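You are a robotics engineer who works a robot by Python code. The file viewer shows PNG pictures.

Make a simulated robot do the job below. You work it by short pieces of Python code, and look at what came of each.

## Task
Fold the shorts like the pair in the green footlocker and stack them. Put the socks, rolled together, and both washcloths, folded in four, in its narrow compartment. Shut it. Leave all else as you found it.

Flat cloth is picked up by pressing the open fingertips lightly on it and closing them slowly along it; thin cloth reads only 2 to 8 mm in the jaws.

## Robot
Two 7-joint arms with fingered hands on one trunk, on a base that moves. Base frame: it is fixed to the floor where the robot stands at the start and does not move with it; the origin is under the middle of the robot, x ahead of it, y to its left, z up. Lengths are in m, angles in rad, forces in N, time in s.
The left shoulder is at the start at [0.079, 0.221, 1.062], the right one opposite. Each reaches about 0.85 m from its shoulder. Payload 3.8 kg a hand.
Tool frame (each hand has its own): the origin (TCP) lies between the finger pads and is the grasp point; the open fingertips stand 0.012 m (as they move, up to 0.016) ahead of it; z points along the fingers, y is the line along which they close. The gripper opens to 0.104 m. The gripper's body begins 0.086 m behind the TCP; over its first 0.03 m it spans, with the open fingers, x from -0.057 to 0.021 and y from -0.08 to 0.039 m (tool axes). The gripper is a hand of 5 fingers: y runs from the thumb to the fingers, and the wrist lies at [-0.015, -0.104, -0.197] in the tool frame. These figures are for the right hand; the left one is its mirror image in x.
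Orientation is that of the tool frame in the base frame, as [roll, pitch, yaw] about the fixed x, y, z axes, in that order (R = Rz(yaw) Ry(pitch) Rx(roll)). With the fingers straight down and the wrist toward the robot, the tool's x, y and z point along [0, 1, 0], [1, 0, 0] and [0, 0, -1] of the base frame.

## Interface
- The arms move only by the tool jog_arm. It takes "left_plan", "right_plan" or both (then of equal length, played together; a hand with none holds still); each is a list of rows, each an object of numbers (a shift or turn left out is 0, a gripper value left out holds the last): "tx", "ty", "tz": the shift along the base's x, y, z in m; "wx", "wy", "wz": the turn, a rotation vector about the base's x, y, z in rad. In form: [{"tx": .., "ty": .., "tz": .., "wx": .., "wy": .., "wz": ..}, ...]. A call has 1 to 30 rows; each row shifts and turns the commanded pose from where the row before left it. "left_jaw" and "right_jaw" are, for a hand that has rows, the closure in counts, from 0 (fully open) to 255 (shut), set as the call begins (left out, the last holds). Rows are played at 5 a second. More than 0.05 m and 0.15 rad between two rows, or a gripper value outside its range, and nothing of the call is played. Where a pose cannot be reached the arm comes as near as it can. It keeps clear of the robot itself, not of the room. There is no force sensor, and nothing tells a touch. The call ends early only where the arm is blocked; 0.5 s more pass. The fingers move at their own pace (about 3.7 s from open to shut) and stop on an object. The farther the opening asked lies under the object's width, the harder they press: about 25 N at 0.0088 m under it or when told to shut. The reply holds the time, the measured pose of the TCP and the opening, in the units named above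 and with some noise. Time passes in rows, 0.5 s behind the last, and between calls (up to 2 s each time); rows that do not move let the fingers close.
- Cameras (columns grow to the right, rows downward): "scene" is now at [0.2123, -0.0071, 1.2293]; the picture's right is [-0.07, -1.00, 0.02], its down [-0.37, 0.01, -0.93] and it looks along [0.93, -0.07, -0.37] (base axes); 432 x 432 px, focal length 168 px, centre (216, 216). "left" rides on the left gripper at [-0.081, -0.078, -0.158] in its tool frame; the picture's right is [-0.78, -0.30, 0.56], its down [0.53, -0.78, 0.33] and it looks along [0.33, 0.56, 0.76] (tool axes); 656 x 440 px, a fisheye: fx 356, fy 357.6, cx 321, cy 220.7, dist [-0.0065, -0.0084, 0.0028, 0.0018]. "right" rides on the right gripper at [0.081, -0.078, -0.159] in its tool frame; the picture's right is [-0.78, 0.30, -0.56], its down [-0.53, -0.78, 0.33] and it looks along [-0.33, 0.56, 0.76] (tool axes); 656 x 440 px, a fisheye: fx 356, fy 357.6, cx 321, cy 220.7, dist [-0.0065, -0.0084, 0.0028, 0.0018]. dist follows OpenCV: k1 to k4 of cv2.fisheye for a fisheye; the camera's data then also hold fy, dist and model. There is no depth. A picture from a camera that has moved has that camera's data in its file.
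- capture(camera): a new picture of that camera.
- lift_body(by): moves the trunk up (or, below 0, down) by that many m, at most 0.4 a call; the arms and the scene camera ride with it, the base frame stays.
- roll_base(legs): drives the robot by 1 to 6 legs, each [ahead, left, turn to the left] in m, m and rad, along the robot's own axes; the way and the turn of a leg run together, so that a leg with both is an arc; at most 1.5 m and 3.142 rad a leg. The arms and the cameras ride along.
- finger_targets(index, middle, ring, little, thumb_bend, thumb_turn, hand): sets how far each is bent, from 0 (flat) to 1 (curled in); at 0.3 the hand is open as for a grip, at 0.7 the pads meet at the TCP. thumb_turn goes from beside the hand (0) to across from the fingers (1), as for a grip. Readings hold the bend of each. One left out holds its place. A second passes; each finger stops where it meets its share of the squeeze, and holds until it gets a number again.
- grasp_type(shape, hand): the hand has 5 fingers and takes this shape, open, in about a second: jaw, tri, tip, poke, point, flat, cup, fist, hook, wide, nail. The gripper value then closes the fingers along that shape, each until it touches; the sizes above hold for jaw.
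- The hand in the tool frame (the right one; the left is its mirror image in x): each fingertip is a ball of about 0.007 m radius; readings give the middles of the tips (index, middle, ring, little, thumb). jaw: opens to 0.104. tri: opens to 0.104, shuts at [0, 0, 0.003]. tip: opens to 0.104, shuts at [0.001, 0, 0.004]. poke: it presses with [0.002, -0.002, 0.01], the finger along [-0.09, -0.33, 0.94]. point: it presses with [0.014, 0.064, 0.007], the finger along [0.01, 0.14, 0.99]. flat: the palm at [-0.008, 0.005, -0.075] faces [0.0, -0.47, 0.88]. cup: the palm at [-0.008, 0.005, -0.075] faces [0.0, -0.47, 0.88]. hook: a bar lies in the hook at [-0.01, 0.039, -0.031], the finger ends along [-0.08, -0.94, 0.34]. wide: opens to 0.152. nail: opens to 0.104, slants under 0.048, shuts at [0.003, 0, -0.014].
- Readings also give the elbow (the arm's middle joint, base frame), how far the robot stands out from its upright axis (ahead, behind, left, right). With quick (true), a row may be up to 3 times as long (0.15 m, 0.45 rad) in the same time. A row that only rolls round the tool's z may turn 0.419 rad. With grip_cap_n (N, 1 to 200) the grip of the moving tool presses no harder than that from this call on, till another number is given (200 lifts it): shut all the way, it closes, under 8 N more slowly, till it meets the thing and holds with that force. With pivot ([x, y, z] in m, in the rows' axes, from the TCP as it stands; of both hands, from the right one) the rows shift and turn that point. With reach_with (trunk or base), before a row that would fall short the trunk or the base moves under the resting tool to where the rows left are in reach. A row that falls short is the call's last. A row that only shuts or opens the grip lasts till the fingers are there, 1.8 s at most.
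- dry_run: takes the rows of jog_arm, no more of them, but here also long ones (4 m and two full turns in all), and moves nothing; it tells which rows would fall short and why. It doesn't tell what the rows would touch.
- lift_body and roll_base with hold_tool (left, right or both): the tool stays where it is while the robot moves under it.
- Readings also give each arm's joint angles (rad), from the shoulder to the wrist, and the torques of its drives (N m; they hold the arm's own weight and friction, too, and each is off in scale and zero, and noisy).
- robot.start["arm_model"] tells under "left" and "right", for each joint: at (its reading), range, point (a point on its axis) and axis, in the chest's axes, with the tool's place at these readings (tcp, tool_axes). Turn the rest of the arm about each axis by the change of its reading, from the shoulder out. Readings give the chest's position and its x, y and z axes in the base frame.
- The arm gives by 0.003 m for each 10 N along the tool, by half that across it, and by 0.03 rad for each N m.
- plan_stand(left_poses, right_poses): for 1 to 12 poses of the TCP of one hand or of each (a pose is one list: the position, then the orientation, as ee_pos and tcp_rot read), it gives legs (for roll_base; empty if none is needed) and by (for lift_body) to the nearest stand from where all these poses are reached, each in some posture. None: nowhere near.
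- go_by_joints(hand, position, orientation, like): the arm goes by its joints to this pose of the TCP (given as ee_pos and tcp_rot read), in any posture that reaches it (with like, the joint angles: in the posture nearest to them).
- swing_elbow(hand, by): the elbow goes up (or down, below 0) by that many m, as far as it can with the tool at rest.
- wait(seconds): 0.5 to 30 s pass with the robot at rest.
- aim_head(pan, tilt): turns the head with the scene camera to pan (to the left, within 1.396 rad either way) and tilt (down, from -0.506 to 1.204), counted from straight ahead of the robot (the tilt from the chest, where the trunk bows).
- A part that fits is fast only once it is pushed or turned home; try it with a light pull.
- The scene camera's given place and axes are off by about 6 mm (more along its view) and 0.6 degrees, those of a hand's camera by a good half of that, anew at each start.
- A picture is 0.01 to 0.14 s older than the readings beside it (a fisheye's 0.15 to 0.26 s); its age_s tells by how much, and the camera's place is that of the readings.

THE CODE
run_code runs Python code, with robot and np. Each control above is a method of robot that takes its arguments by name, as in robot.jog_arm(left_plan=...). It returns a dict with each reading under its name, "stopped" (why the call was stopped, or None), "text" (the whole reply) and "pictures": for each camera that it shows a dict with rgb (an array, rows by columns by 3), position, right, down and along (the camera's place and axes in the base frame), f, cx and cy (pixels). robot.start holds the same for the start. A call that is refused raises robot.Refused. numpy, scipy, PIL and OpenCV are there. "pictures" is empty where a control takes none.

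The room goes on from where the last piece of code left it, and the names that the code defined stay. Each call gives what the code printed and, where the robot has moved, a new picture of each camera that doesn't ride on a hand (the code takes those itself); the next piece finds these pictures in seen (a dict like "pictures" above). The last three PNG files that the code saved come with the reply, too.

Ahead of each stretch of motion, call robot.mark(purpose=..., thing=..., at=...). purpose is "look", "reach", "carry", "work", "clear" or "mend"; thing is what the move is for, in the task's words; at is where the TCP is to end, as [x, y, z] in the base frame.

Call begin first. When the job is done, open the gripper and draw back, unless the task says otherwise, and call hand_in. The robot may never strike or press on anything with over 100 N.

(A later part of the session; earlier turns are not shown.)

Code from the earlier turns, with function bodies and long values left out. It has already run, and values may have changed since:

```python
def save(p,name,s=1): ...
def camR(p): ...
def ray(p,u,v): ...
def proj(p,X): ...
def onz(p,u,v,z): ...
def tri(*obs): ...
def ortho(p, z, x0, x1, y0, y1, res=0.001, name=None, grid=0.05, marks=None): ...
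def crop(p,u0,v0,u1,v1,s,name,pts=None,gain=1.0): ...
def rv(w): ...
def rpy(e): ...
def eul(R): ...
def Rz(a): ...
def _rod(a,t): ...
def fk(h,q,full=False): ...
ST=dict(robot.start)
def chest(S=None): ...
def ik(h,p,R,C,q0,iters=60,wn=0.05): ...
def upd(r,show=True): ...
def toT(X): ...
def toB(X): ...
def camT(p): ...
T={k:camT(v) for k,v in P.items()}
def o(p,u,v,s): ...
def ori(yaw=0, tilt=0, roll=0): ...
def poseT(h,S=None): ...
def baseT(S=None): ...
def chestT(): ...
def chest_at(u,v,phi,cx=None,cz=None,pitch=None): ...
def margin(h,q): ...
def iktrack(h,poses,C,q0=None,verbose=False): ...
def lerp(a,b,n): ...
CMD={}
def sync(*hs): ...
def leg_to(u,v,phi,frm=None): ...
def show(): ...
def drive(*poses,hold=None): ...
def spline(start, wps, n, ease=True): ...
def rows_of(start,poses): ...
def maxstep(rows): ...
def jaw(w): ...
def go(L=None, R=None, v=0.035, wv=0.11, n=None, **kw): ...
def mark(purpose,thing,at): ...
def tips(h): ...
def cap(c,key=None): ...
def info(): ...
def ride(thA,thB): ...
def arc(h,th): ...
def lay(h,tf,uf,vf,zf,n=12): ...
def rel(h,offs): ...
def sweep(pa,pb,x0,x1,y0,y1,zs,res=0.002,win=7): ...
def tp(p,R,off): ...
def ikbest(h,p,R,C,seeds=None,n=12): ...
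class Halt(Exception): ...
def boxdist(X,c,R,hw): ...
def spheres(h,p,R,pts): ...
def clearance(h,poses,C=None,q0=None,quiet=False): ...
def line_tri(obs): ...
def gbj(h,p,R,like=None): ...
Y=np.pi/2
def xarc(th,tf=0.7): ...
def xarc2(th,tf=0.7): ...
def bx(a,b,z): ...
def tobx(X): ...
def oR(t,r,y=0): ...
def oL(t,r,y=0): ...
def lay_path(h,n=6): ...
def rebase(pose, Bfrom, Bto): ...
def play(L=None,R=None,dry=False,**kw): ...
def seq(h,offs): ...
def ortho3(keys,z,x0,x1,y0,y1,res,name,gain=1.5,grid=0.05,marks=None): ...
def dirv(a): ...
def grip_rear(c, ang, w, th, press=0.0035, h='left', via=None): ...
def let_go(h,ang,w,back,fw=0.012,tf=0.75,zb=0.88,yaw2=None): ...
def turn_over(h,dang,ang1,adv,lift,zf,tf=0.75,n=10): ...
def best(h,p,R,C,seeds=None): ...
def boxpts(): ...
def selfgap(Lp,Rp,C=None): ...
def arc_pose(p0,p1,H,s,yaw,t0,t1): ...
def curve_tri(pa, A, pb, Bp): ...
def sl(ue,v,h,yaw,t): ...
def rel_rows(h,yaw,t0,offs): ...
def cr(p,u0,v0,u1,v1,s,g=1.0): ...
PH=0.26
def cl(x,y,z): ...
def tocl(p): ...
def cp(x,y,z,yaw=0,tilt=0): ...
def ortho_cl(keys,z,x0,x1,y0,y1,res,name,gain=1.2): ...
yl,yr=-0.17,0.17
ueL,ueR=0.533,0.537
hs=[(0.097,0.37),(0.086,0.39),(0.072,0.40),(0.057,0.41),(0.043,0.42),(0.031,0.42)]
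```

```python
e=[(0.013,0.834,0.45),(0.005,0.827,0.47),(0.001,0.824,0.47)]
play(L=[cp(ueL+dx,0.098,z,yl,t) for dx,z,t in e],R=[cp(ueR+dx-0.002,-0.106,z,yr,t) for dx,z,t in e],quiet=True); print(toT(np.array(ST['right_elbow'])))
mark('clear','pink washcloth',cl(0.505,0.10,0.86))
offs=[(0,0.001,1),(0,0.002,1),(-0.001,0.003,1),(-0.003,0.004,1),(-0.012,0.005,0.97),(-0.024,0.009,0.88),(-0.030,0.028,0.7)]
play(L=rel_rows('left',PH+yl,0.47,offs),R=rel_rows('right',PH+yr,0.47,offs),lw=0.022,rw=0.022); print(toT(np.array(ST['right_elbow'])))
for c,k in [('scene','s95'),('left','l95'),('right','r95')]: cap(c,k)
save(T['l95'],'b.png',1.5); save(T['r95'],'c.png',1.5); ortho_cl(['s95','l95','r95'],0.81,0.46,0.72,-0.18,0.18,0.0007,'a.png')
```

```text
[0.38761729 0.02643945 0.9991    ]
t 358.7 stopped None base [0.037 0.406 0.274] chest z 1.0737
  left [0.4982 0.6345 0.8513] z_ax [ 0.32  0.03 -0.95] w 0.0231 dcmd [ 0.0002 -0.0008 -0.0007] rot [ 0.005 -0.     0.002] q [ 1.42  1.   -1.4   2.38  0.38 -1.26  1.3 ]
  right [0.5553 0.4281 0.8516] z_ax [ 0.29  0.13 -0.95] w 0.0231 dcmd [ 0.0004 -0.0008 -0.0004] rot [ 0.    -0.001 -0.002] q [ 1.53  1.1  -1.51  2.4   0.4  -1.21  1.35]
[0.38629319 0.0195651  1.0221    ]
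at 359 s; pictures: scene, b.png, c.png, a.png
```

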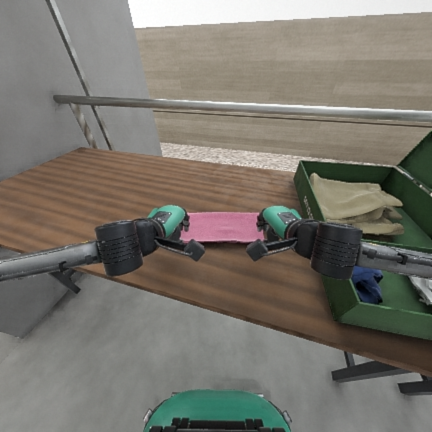

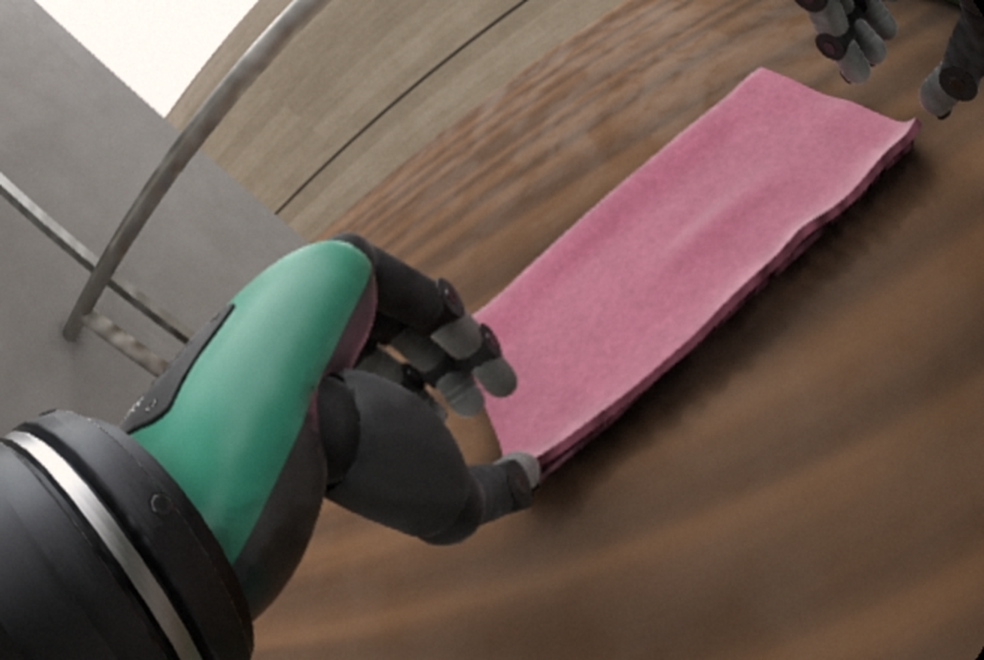

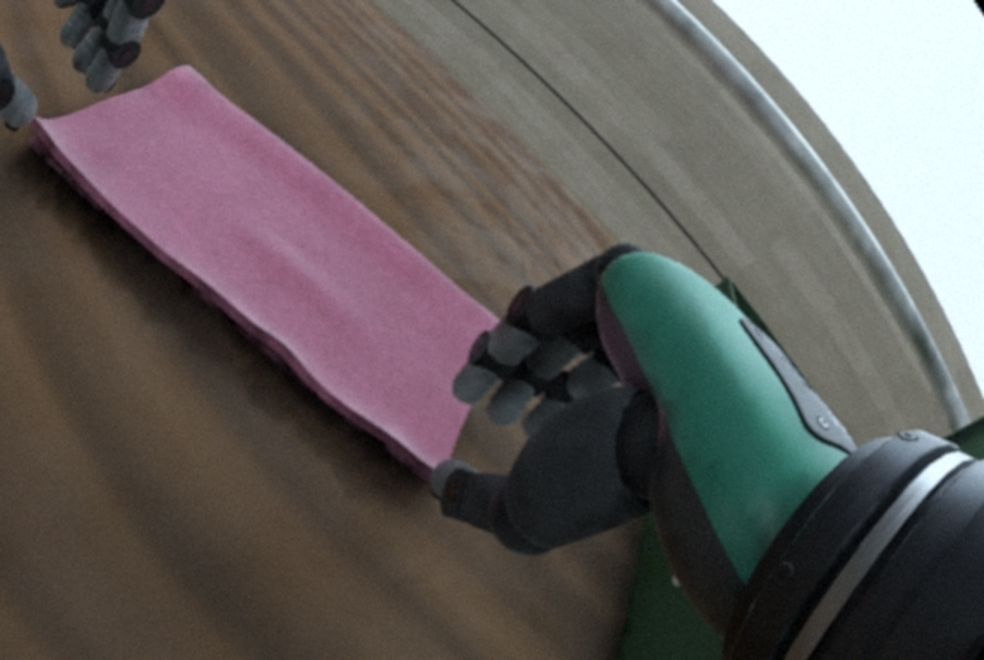

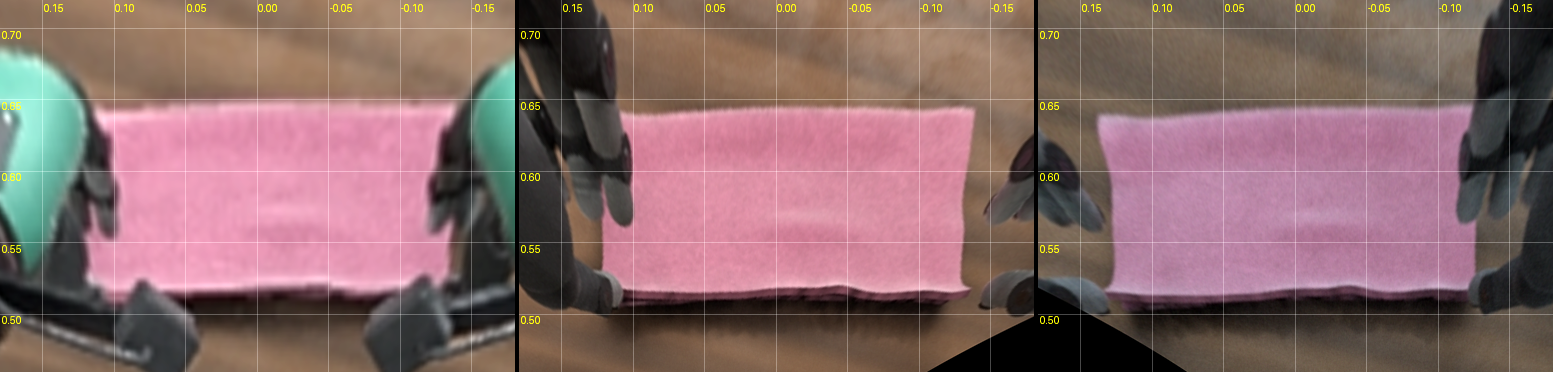

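```python
pre=cp(0.572,-0.108,0.855,-Y,-0.1)
mark('reach','pink washcloth',cl(0.572,-0.112,0.814))
Lp=spline(CMD['left'],[cp(0.54,0.075,0.885,-0.6,0.22),cp(0.57,-0.04,0.885,-1.25,0.02),pre],18)
Rp_=spline(CMD['right'],[cp(0.55,-0.135,0.905,0.25,0.25),cp(0.63,-0.21,0.94,0.45,0.15),cp(0.69,-0.25,0.945,0.6,0.1)],11); Rp_+=[Rp_[-1]]*7
print(selfgap(Lp,Rp_),maxstep(rows_of(CMD['left'],Lp)),maxstep(rows_of(CMD['right'],Rp_))); play(L=Lp,R=Rp_,dry=True); play(L=Lp,R=Rp_,lw=0.038); print(toT(np.array(ST['right_elbow'])))
for c,k in [('scene','s96'),('left','l96'),('right','r96')]: cap(c,k)
save(T['l96'],'b.png',1.5); save(T['r96'],'c.png',1.5); ortho_cl(['s96','l96'],0.807,0.46,0.72,-0.18,0.18,0.0006,'a.png')
```

```text
(0.041, 0, 'cam', 'cam') (np.float64(0.0242278616629034), np.float64(0.12522765021511206)) (np.float64(0.03811069686974342), np.float64(0.07081767312022773))
left near: {} ikerr 0.000 margin 0.15 qend [ 1.62  0.05 -1.25  1.03  1.59 -1.3  -0.68]
right near: {} ikerr 0.000 margin 0.13 qend [ 1.62  0.86 -1.07  1.29  1.51 -1.15 -0.23]
{'left_plan': array([0.024, 0.125]), 'right_plan': array([0.038, 0.071])}
every row is in reach
left fingertips at the last pose, as now bent (base frame): [[0.531, 0.53, 0.849], [0.547, 0.538, 0.849], [0.562, 0.543, 0.853], [0.577, 0.547, 0.865], [0.521, 0.566, 0.854]]
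right fingertips at the last pose, as now bent (base frame): [[0.701, 0.489, 0.943], [0.715, 0.48, 0.943], [0.73, 0.472, 0.946], [0.743, 0.466, 0.959], [0.687, 0.454, 0.94]]
t 362.9 stopped None base [0.037 0.406 0.274] chest z 1.0736
  left [0.6175 0.4473 0.8542] z_ax [-0.03  0.1  -0.99] w 0.037 dcmd [-0.0001 -0.0014 -0.0008] rot [ 0.001  0.    -0.   ] q [ 1.69  0.07 -1.37  1.04  1.7  -1.24 -0.68]
  right [0.7685 0.3411 0.9452] z_ax [ 0.07  0.08 -0.99] w 0.0231 dcmd [ 0.0004 -0.0007  0.0002] rot [ 0.004 -0.001  0.001] q [ 1.77  0.91 -1.3   1.29  1.64 -1.06 -0.24]
[0.42502872 0.06660953 1.0632    ]
at 363 s; pictures: scene, b.png, c.png, a.png
```

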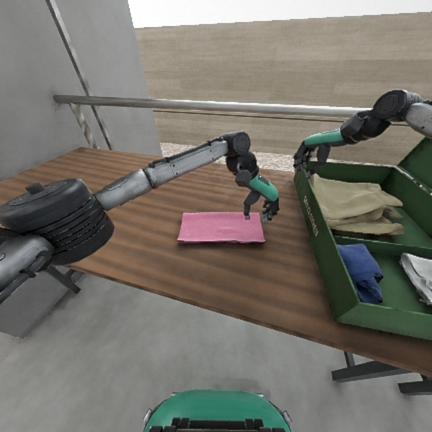

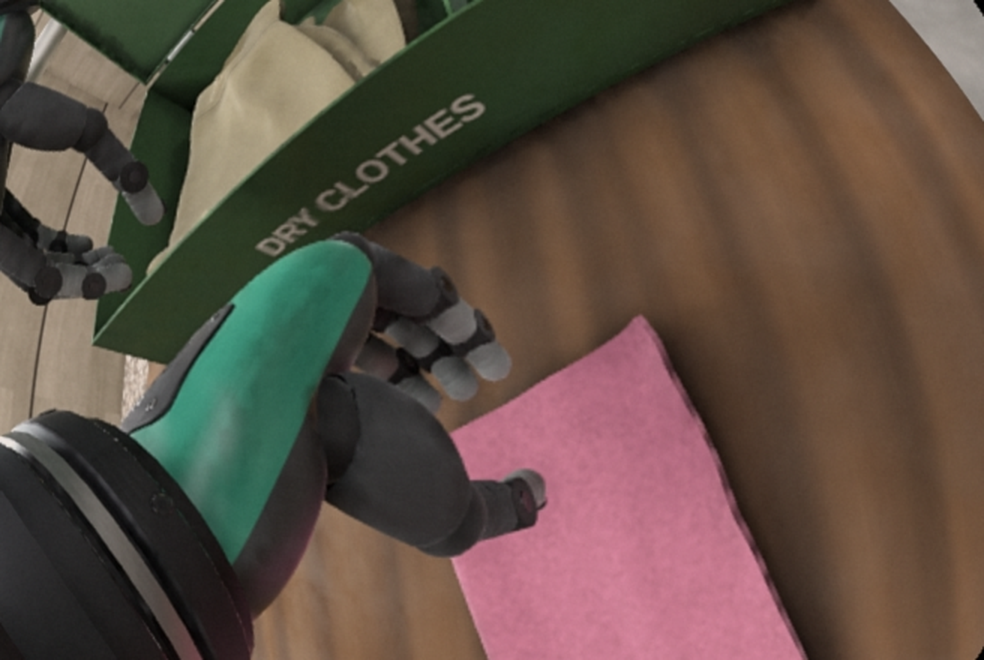

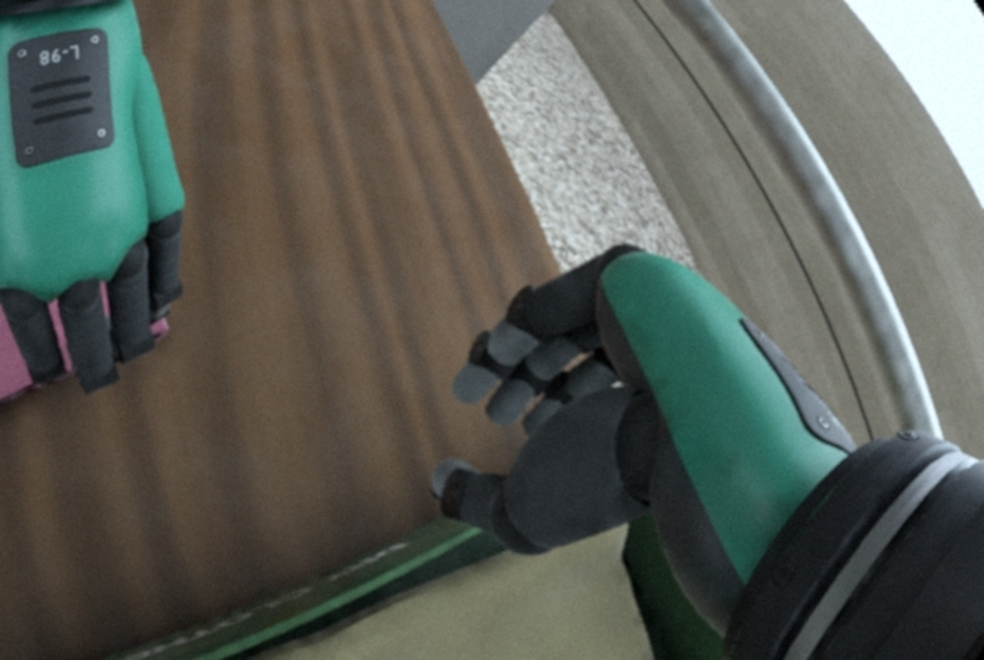

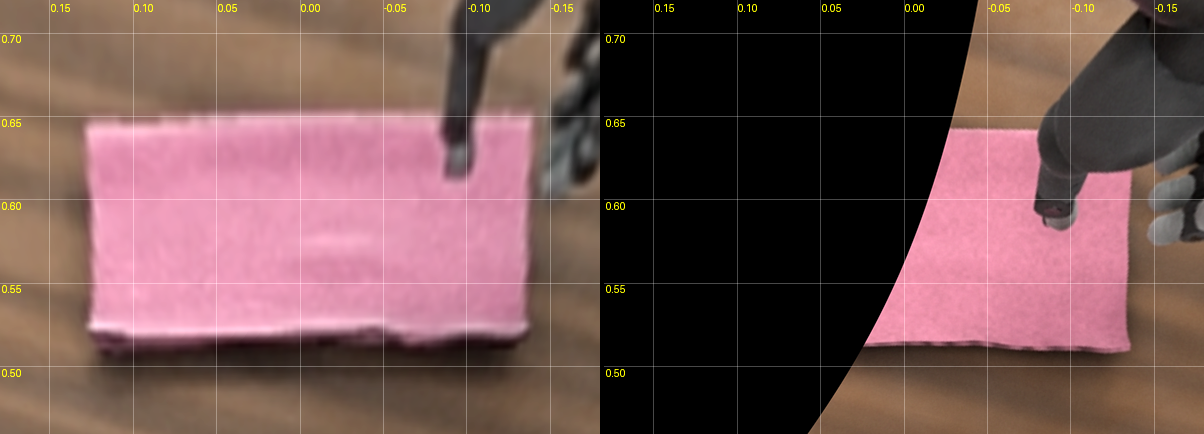

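```python
g=cp(0.571,-0.120,0.8135,-Y,-0.13)
go(L=[g],v=0.015); info()
b=cp(0.571,-0.108,0.8125,-Y,-0.08)
play(L=lerp(g,b,7)+[b]*2,lw=0,quiet=True); info()
mark('work','pink washcloth',cl(0.571,0.103,0.833))
up=[(-0.104,0.826,-0.03),(-0.090,0.846,0.04),(-0.072,0.868,0.12),(-0.052,0.886,0.2),(-0.034,0.898,0.27)]
play(L=[cp(0.571,y,z,-Y,t) for y,z,t in up])
for c,k in [('left','l97'),('right','r97'),('scene','s97')]: cap(c,k)
save(T['l97'],'b.png',1.5); crop(T['r97'],0,60,250,330,3.5,'c.png',gain=1.5); crop(T['s97'],160,150,290,260,7,'a.png',gain=1.3)
```

```text
t 364.5 stopped None base [0.037 0.406 0.274] chest z 1.0741
  left [0.6198 0.4354 0.8143] z_ax [-0.03  0.12 -0.99] w 0.0384 dcmd [ 0.0002 -0.0014  0.0008] rot [-0.003  0.001  0.   ] q [ 1.65  0.01 -1.42  0.96  1.69 -1.19 -0.71]
  right [0.7683 0.341  0.9449] z_ax [ 0.07  0.08 -0.99] w 0.0231 dcmd [ 0.0002 -0.0007 -0.0001] rot [ 0.004 -0.001  0.001] q [ 1.76  0.9  -1.3   1.29  1.64 -1.06 -0.24]
  left tq [14.15, -1.14, 3.32, 1.1, -0.1, 0.08, 0.1] bend [0.56, 0.55, 0.55, 0.55, 0.55, 1.0] tipz [0.8004 0.7998 0.8037 0.8163 0.8075]
  right tq [23.1, -0.81, 9.48, -0.45, 0.15, 1.05, 0.13] bend [0.61, 0.62, 0.61, 0.61, 0.61, 1.0] tipz [0.9363 0.9359 0.9385 0.9515 0.9329]
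  left tq [12.93, -0.1, 2.9, 0.95, -0.24, 0.06, 0.02] bend [0.7, 0.71, 0.72, 0.72, 0.67, 1.0] tipz [0.8036 0.8027 0.8078 0.8198 0.8062]
  right tq [22.12, -0.46, 9.49, -0.53, 0.16, 1.11, 0.09] bend [0.61, 0.62, 0.61, 0.61, 0.61, 1.0] tipz [0.9365 0.9363 0.9388 0.9519 0.9332]
t 368.4 stopped None base [0.037 0.406 0.274] chest z 1.0727
  left [0.5976 0.5192 0.898 ] z_ax [ 0.07 -0.26 -0.96] w 0.0 dcmd [ 0.0001 -0.0008  0.    ] rot [ 0.001 -0.007 -0.003] q [ 1.53  0.45 -1.16  1.36  1.91 -1.13 -0.86]
  right [0.7683 0.341  0.945 ] z_ax [ 0.07  0.08 -0.99] w 0.0231 dcmd [ 0.0002 -0.0007  0.    ] rot [ 0.004 -0.001  0.001] q [ 1.77  0.91 -1.3   1.3   1.64 -1.06 -0.24]
at 369 s; pictures: scene, b.png, c.png, a.png
```

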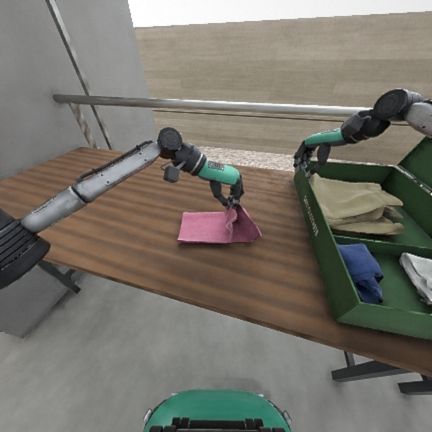

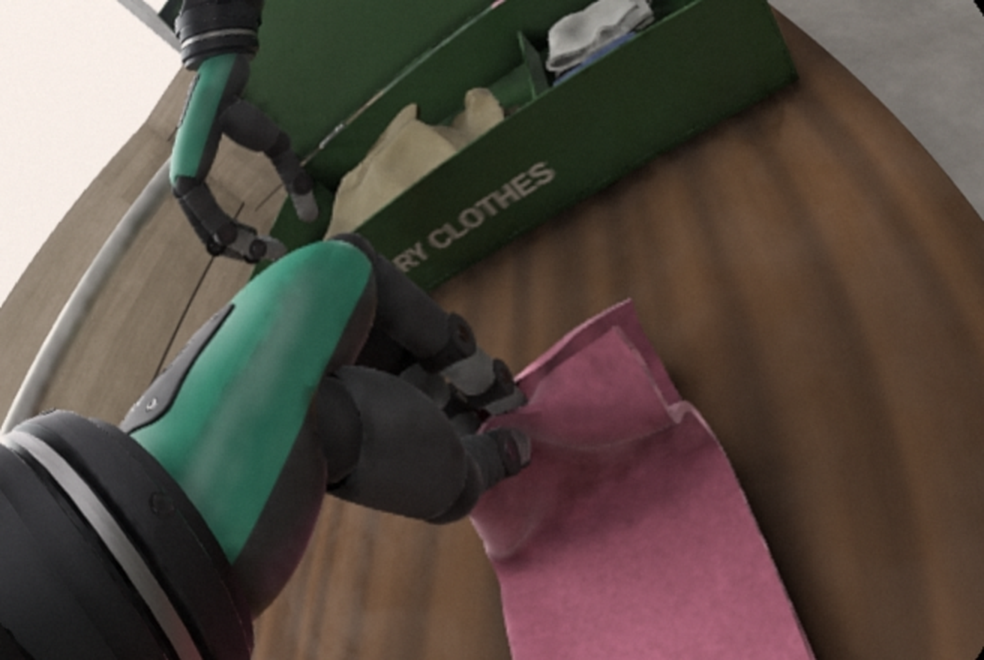

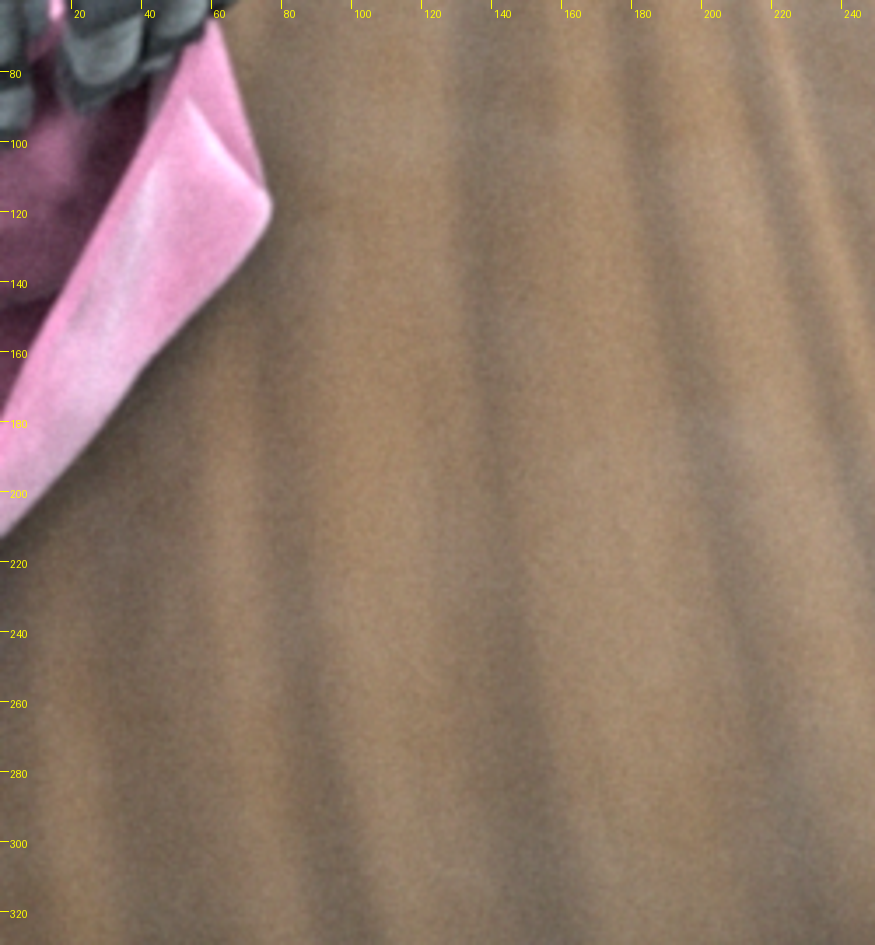

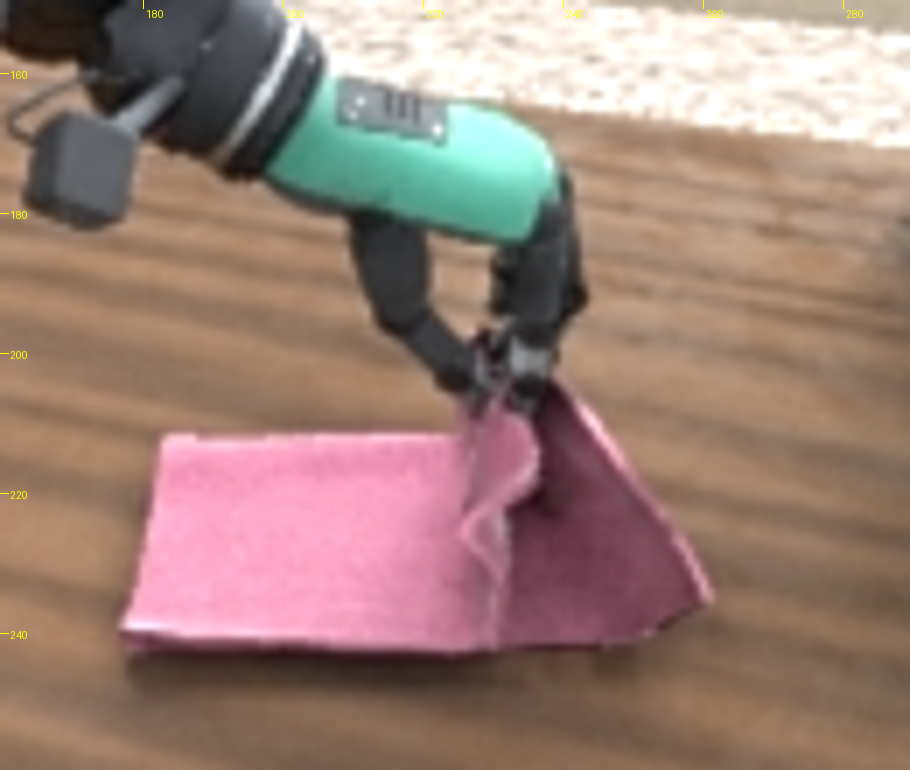

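```python
mark('mend','pink washcloth',cl(0.571,-0.111,0.814))
back=[(-0.050,0.888,0.22),(-0.070,0.870,0.17),(-0.088,0.849,0.13),(-0.099,0.831,0.12),(-0.098,0.821,0.12),(-0.094,0.8155,0.12)]
play(L=[cp(0.571,y,z,-Y,t) for y,z,t in back],quiet=True); info()
a=CMD['left']; b=cp(0.571,-0.113,0.8195,-Y,0.14)
play(L=lerp(a,b,7)+[b],lw=0.04); info(); print([tocl(t).round(4) for t in tips('left')])
for c,k in [('left','l98'),('right','r98'),('scene','s98')]: cap(c,k)
crop(T['l98'],250,150,530,440,3.3,'b.png',gain=1.3); crop(T['r98'],0,120,200,370,3.5,'c.png',gain=1.5); crop(T['s98'],160,170,290,260,7,'a.png',gain=1.3)
```

```text
left tq [12.72, 0.13, 3.8, 1.52, -0.23, 0.17, -0.04] bend [0.7, 0.71, 0.72, 0.72, 0.68, 1.0] tipz [0.8066 0.8072 0.8109 0.823  0.8076]
  right tq [22.06, -0.68, 9.18, -0.5, 0.14, 1.21, 0.09] bend [0.61, 0.62, 0.61, 0.61, 0.61, 1.0] tipz [0.9367 0.9365 0.939  0.9521 0.9334]
t 372.2 stopped None base [0.037 0.406 0.274] chest z 1.074
  left [0.6183 0.4432 0.8207] z_ax [ 0.03 -0.13 -0.99] w 0.0409 dcmd [ 0.0005 -0.0004  0.0012] rot [ 0.007  0.002 -0.002] q [ 1.53  0.18 -1.31  1.13  1.77 -1.05 -0.82]
  right [0.7682 0.3411 0.9448] z_ax [ 0.07  0.08 -0.99] w 0.0231 dcmd [ 0.0001 -0.0007 -0.0002] rot [ 0.004 -0.001  0.001] q [ 1.76  0.91 -1.3   1.3   1.64 -1.06 -0.24]
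  left tq [13.37, -1.75, 4.61, 2.09, 0.43, 0.56, 0.03] bend [0.55, 0.55, 0.55, 0.55, 0.54, 1.0] tipz [0.8144 0.8132 0.8178 0.8296 0.8072]
  right tq [22.94, -0.61, 9.42, -0.51, 0.13, 1.04, 0.07] bend [0.61, 0.62, 0.61, 0.61, 0.61, 1.0] tipz [0.9362 0.9358 0.9384 0.9514 0.9328]
[array([ 0.5656, -0.1405,  0.8214]), array([ 0.5828, -0.1416,  0.8202]), array([ 0.5976, -0.1407,  0.8248]), array([ 0.6143, -0.1414,  0.8366]), array([ 0.5712, -0.0842,  0.8142])]
at 372 s; pictures: scene, b.png, c.png, a.png
```

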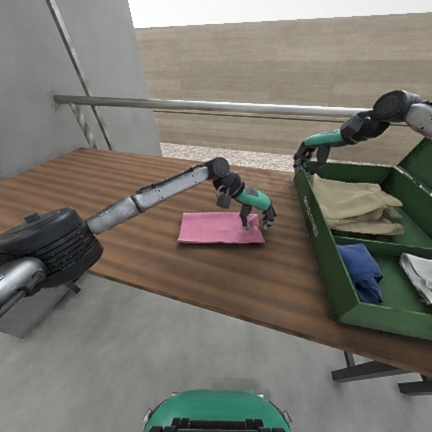

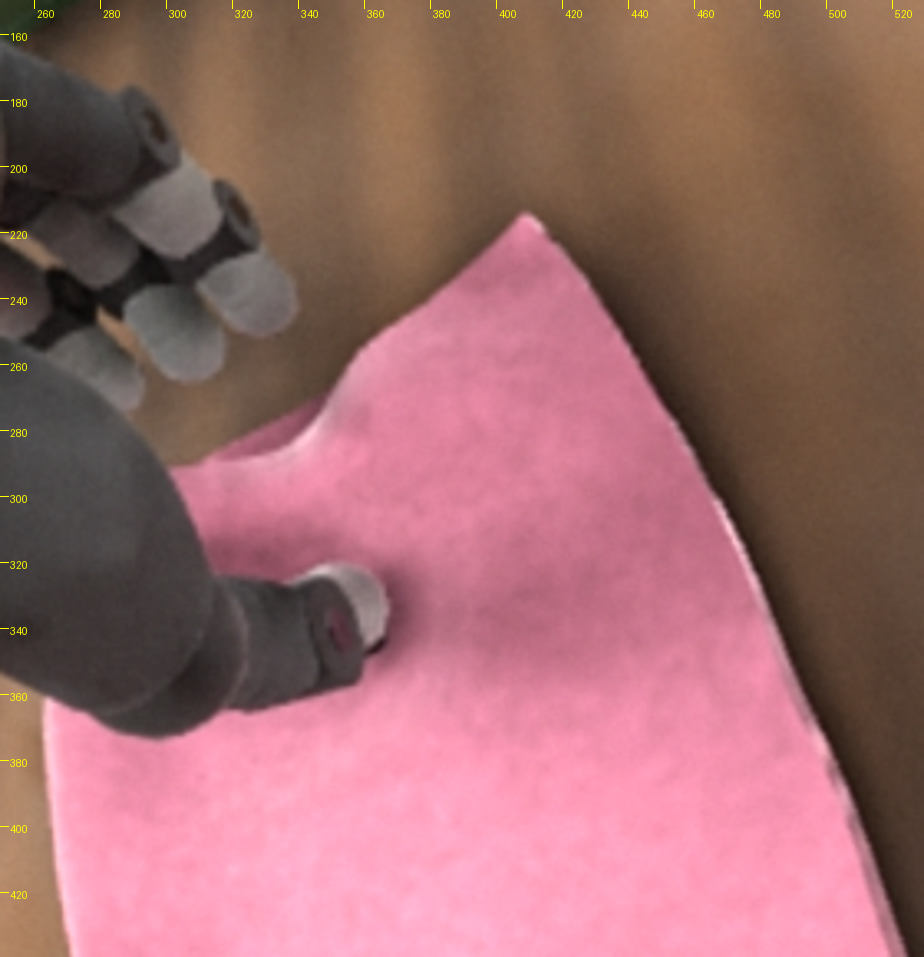

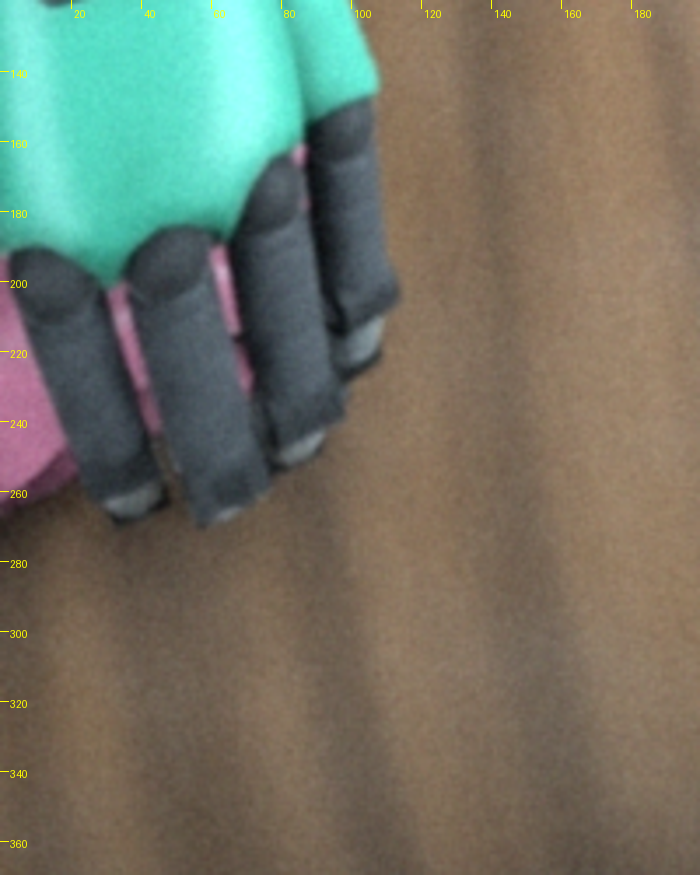

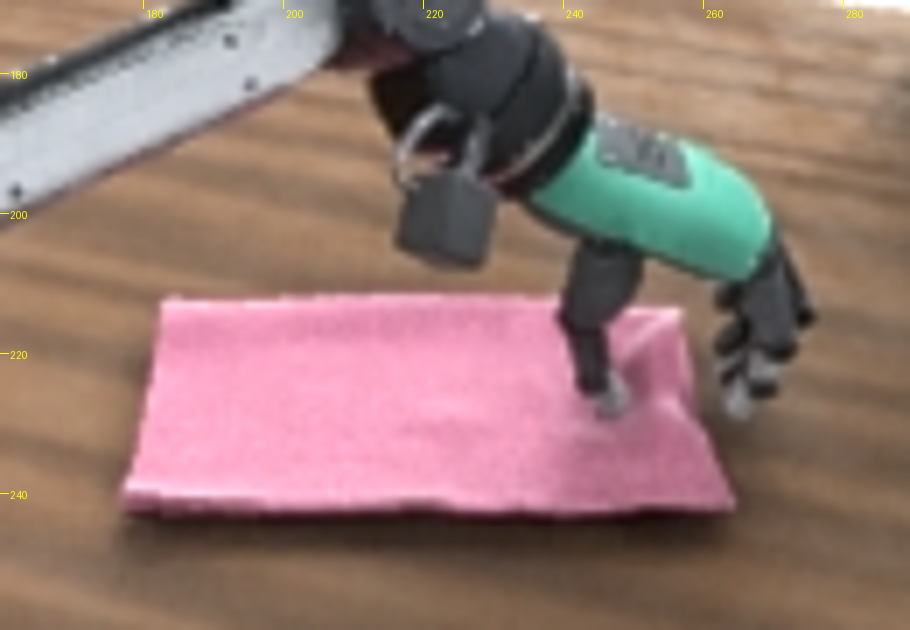

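```python
l=T['l98']
for uv in [(346,271),(330,280),(312,288)]: print('lower',tocl(onz(l,*uv,0.804)).round(4))
for uv in [(409,213),(380,240),(358,256)]: print('near part',tocl(onz(l,*uv,0.81)).round(4))
print(tocl(tri((l,409,213),(T['s98'],264.5,242))[0]))
print(tocl(tri((l,338,287),(T['s98'],256,226))[0]))
print('left end',[tocl(onz(T['s98'],u,v,0.812)).round(3) for u,v in [(177,240),(182.5,212)]])
```

```text
lower [ 0.5667 -0.1274  0.804 ]
lower [ 0.5787 -0.1278  0.804 ]
lower [ 0.5925 -0.1297  0.804 ]
near part [ 0.5165 -0.1337  0.81  ]
near part [ 0.5382 -0.1289  0.81  ]
near part [ 0.5539 -0.1277  0.81  ]
[ 0.51655928 -0.13420808  0.8084    ]
[ 0.57007671 -0.11429717  0.8174    ]
left end [array([0.517, 0.124, 0.812]), array([0.642, 0.128, 0.812])]
at 372 s; pictures: none, as the robot has not moved
```

```python
g=cp(0.570,-0.112,0.8125,-Y,-0.15)
play(L=lerp(CMD['left'],g,3)+[g],quiet=True); info()
b=cp(0.570,-0.097,0.8110,-Y,-0.12)
play(L=lerp(g,b,8)+[b]*2,lw=0,quiet=True); info()
cap('left','l99'); crop(T['l99'],250,150,530,440,3.3,'c.png',gain=1.3)
mark('work','pink washcloth',cl(0.571,0.103,0.833))
up=[(-0.094,0.825,-0.06),(-0.082,0.845,0.02),(-0.066,0.865,0.1),(-0.050,0.880,0.18)]
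play(L=[cp(0.570,y,z,-Y,t) for y,z,t in up])
for c,k in [('left','l100'),('right','r100'),('scene','s100')]: cap(c,k)
save(T['l100'],'b.png',1.5); crop(T['s100'],160,150,290,260,7,'a.png',gain=1.3)
```

```text
left tq [13.37, -0.13, 3.06, 1.13, -0.38, -0.04, 0.03] bend [0.55, 0.55, 0.55, 0.55, 0.56, 1.0] tipz [0.8012 0.7997 0.8044 0.8155 0.8089]
  right tq [22.81, -0.59, 9.49, -0.41, 0.14, 1.02, 0.12] bend [0.61, 0.62, 0.61, 0.61, 0.61, 1.0] tipz [0.9361 0.9357 0.9383 0.9513 0.9327]
  left tq [12.39, -0.16, 3.23, 0.87, -0.25, 0.19, -0.01] bend [0.7, 0.71, 0.72, 0.72, 0.68, 1.0] tipz [0.8023 0.8027 0.807  0.8183 0.8061]
  right tq [22.88, -0.36, 9.33, -0.54, 0.13, 1.14, 0.12] bend [0.61, 0.62, 0.61, 0.61, 0.61, 1.0] tipz [0.9366 0.9364 0.9389 0.952  0.9333]
t 377.5 stopped None base [0.037 0.406 0.274] chest z 1.0742
  left [0.6002 0.5036 0.8799] z_ax [ 0.05 -0.17 -0.98] w 0.0 dcmd [-0.0005 -0.0006 -0.0001] rot [ 0.001 -0.003  0.001] q [ 1.56  0.39 -1.22  1.32  1.84 -1.14 -0.8 ]
  right [0.7683 0.341  0.9449] z_ax [ 0.07  0.08 -0.99] w 0.0231 dcmd [ 0.0002 -0.0007 -0.0001] rot [ 0.004 -0.001  0.001] q [ 1.76  0.91 -1.3   1.3   1.64 -1.06 -0.24]
at 378 s; pictures: scene, c.png, b.png, a.png
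```

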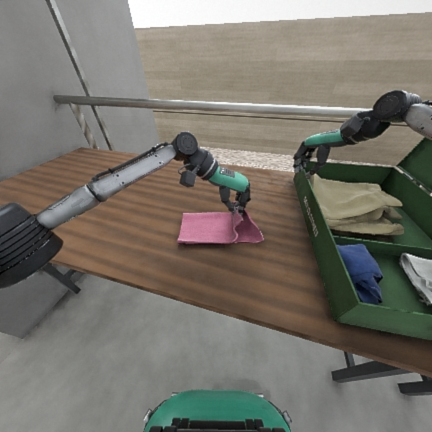

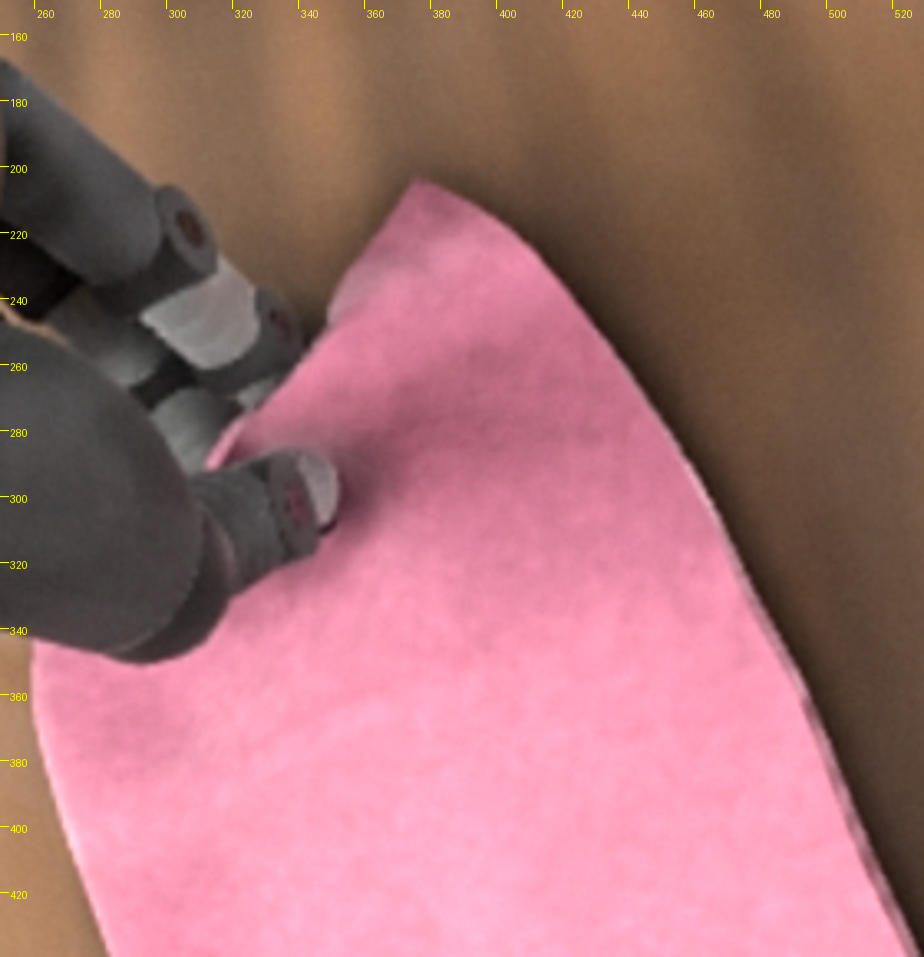

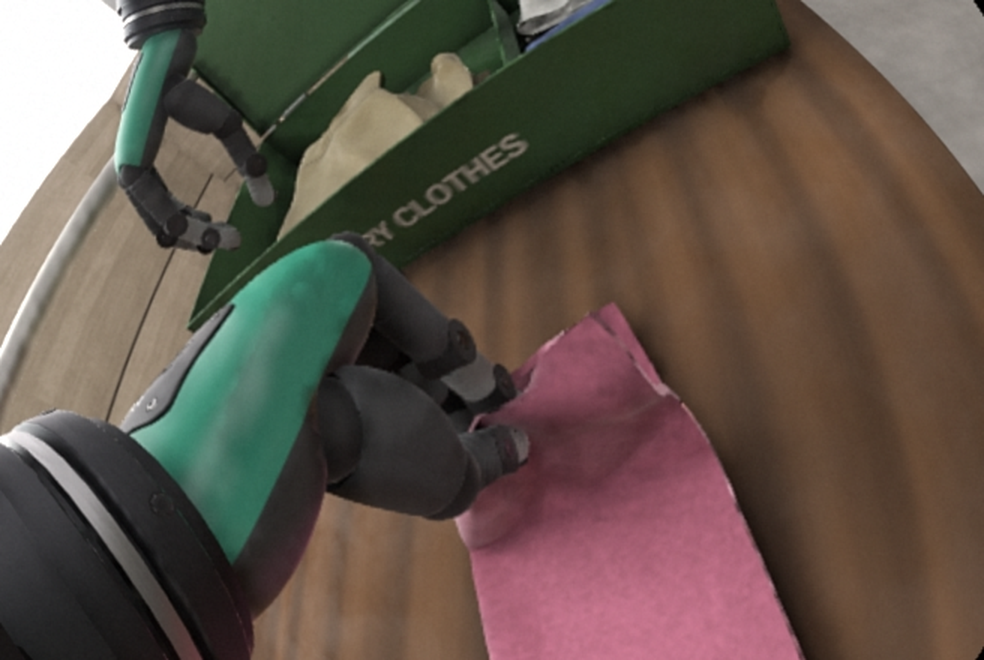

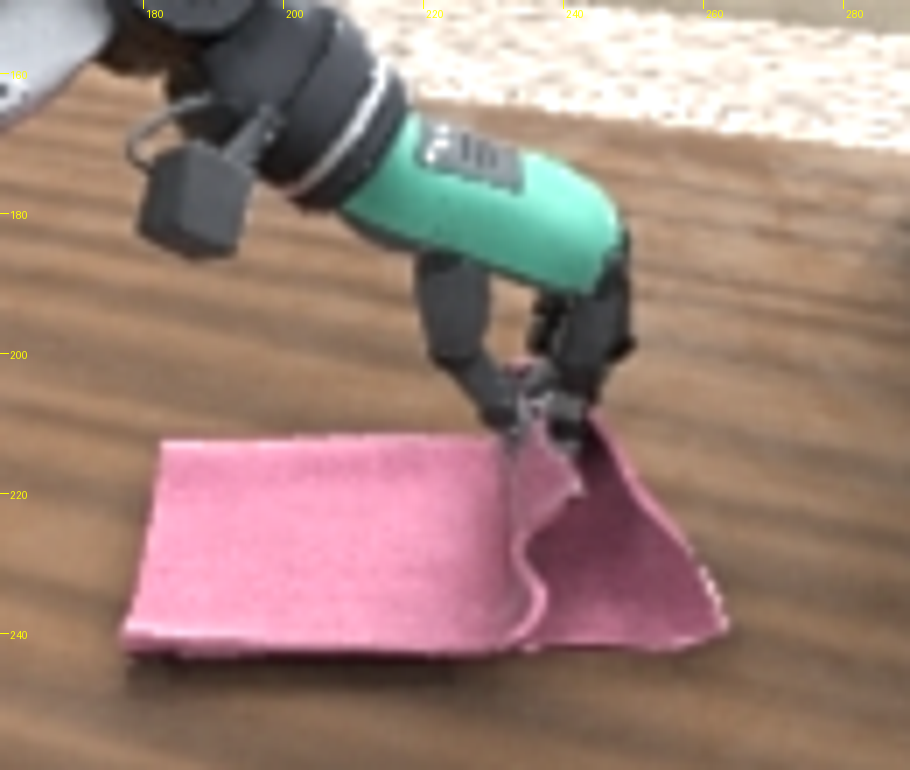

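```python
dn=[(-0.033,0.893,0.26),(-0.015,0.902,0.34),(0.006,0.903,0.42),(0.027,0.895,0.5),(0.046,0.879,0.58),(0.063,0.862,0.66),(0.078,0.847,0.72),(0.090,0.835,0.76),(0.098,0.829,0.78)]
ps=[cp(0.570,y,z,-Y,t) for y,z,t in dn]
play(L=ps,dry=True); play(L=ps); info()
for c,k in [('left','l101'),('right','r101'),('scene','s101')]: cap(c,k)
save(T['l101'],'b.png',1.5); crop(T['s101'],150,170,270,260,8,'a.png',gain=1.3); save(T['r101'],'c.png',1.5)
```

```text
left near: {'table': (0.036, 'wrist')} ikerr 0.000 margin 0.66 qend [ 0.97  0.57 -0.61  1.21  2.2  -1.34 -1.46]
{'left_plan': array([0.025, 0.08 ])}
every row is in reach
left fingertips at the last pose, as now bent (base frame): [[0.437, 0.726, 0.829], [0.454, 0.737, 0.828], [0.466, 0.747, 0.829], [0.476, 0.759, 0.839], [0.439, 0.738, 0.822]]
t 380.0 stopped None base [0.037 0.406 0.274] chest z 1.0734
  left [0.5627 0.6467 0.8289] z_ax [ 0.18 -0.68 -0.71] w 0.0 dcmd [ 0.0001 -0.0006 -0.0001] rot [ 0.    -0.003 -0.002] q [ 1.07  0.66 -0.81  1.21  2.38 -1.26 -1.53]
  right [0.7683 0.3409 0.9448] z_ax [ 0.07  0.08 -0.99] w 0.0231 dcmd [ 0.0002 -0.0008 -0.0002] rot [ 0.004 -0.001  0.001] q [ 1.77  0.91 -1.3   1.3   1.64 -1.06 -0.24]
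  left tq [13.76, 2.5, 4.81, 3.92, 0.97, -0.03, 0.15] bend [0.67, 0.71, 0.72, 0.72, 0.7, 1.0] tipz [0.8221 0.8205 0.8223 0.8318 0.8149]
  right tq [22.59, -1.05, 9.38, -0.73, 0.13, 1.11, 0.1] bend [0.61, 0.62, 0.61, 0.61, 0.61, 1.0] tipz [0.9362 0.9358 0.9384 0.9514 0.9328]
at 380 s; pictures: scene, b.png, a.png, c.png
```

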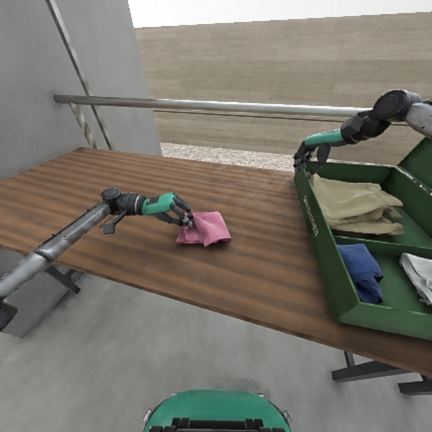

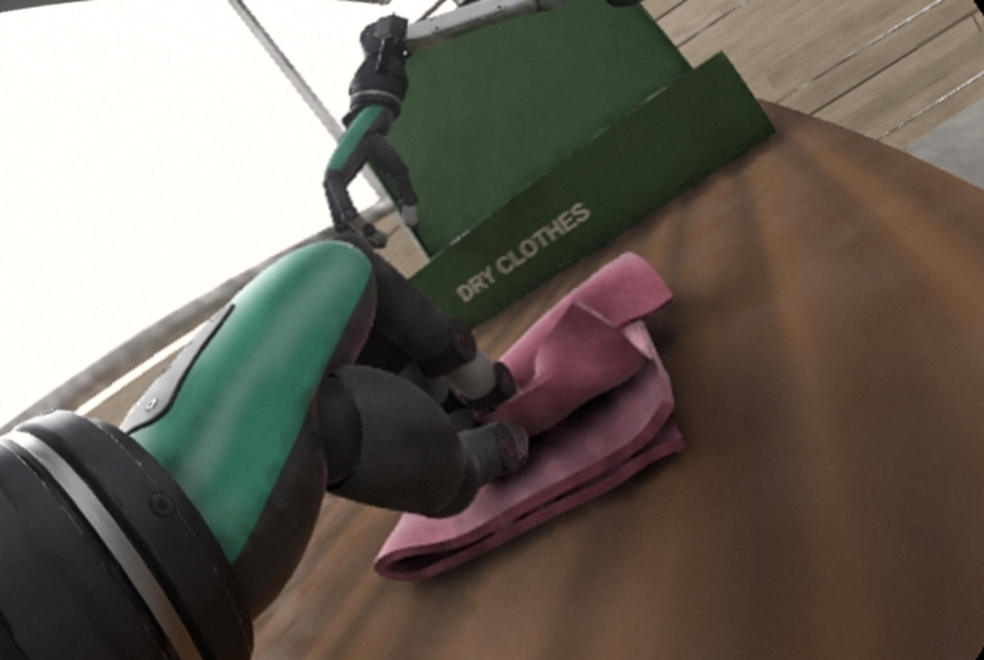

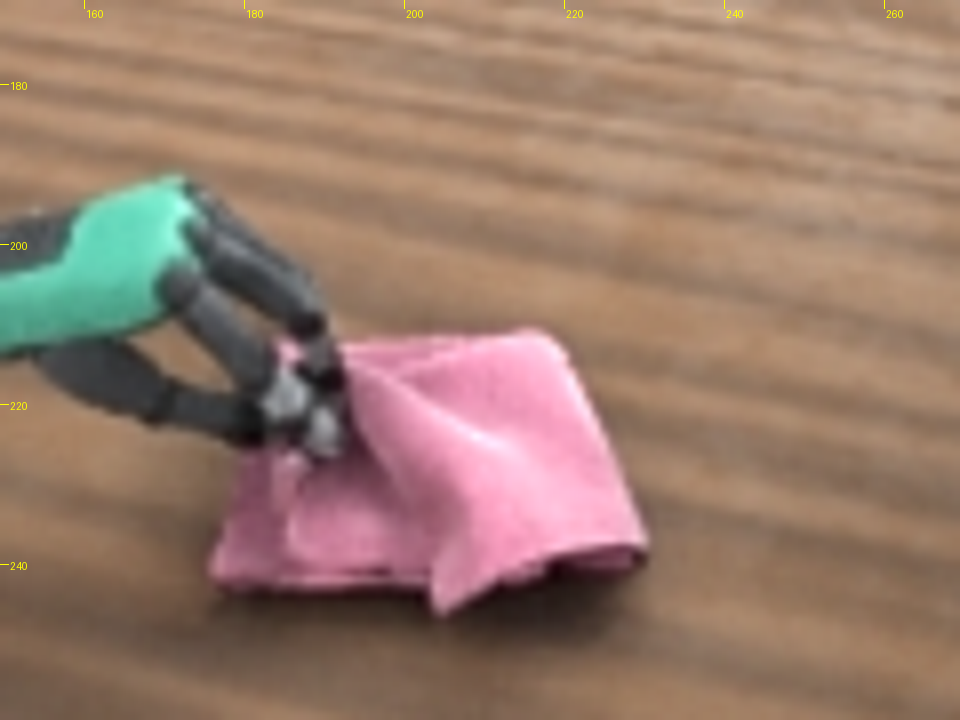

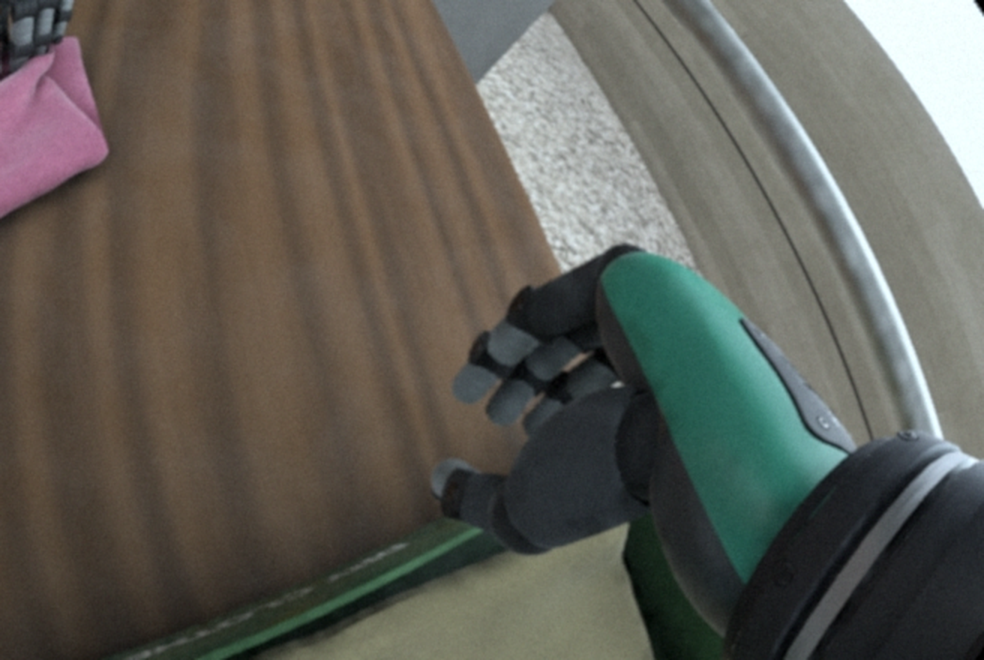

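```python
mark('clear','pink washcloth',cl(0.55,0.11,0.88))
play(L=[cp(0.570,0.101,0.828,-Y,0.79)],quiet=True)
offs=[(0,0.002,1),(0,0.004,1),(-0.001,0.005,1),(-0.003,0.006,1),(-0.012,0.005,0.95),(-0.024,0.005,0.85),(-0.034,0.011,0.72),(-0.038,0.028,0.58)]
ps=rel_rows('left',PH-Y,0.79,offs)
ps+=spline(ps[-1],[cp(0.545,0.105,0.885,-Y,0.12)],4,ease=False)
play(L=ps,lw=0.026)
for c,k in [('left','l102'),('right','r102'),('scene','s102')]: cap(c,k)
save(T['l102'],'b.png',1.5); crop(T['s102'],150,170,270,260,8,'c.png',gain=1.3); ortho_cl(['s102','l102'],0.82,0.46,0.70,-0.08,0.18,0.0004,'a.png')
```

```text
t 385.1 stopped None base [0.037 0.406 0.274] chest z 1.0739
  left [0.5365 0.6465 0.885 ] z_ax [ 0.03 -0.11 -0.99] w 0.0267 dcmd [-0.0002 -0.0011  0.    ] rot [ 0.002 -0.002  0.004] q [ 1.47  0.77 -1.09  1.56  1.91 -1.3  -0.9 ]
  right [0.7682 0.3407 0.9447] z_ax [ 0.07  0.08 -0.99] w 0.0231 dcmd [ 0.0001 -0.0011 -0.0003] rot [ 0.004 -0.001  0.001] q [ 1.76  0.91 -1.3   1.29  1.64 -1.06 -0.24]
at 385 s; pictures: scene, b.png, c.png, a.png
```

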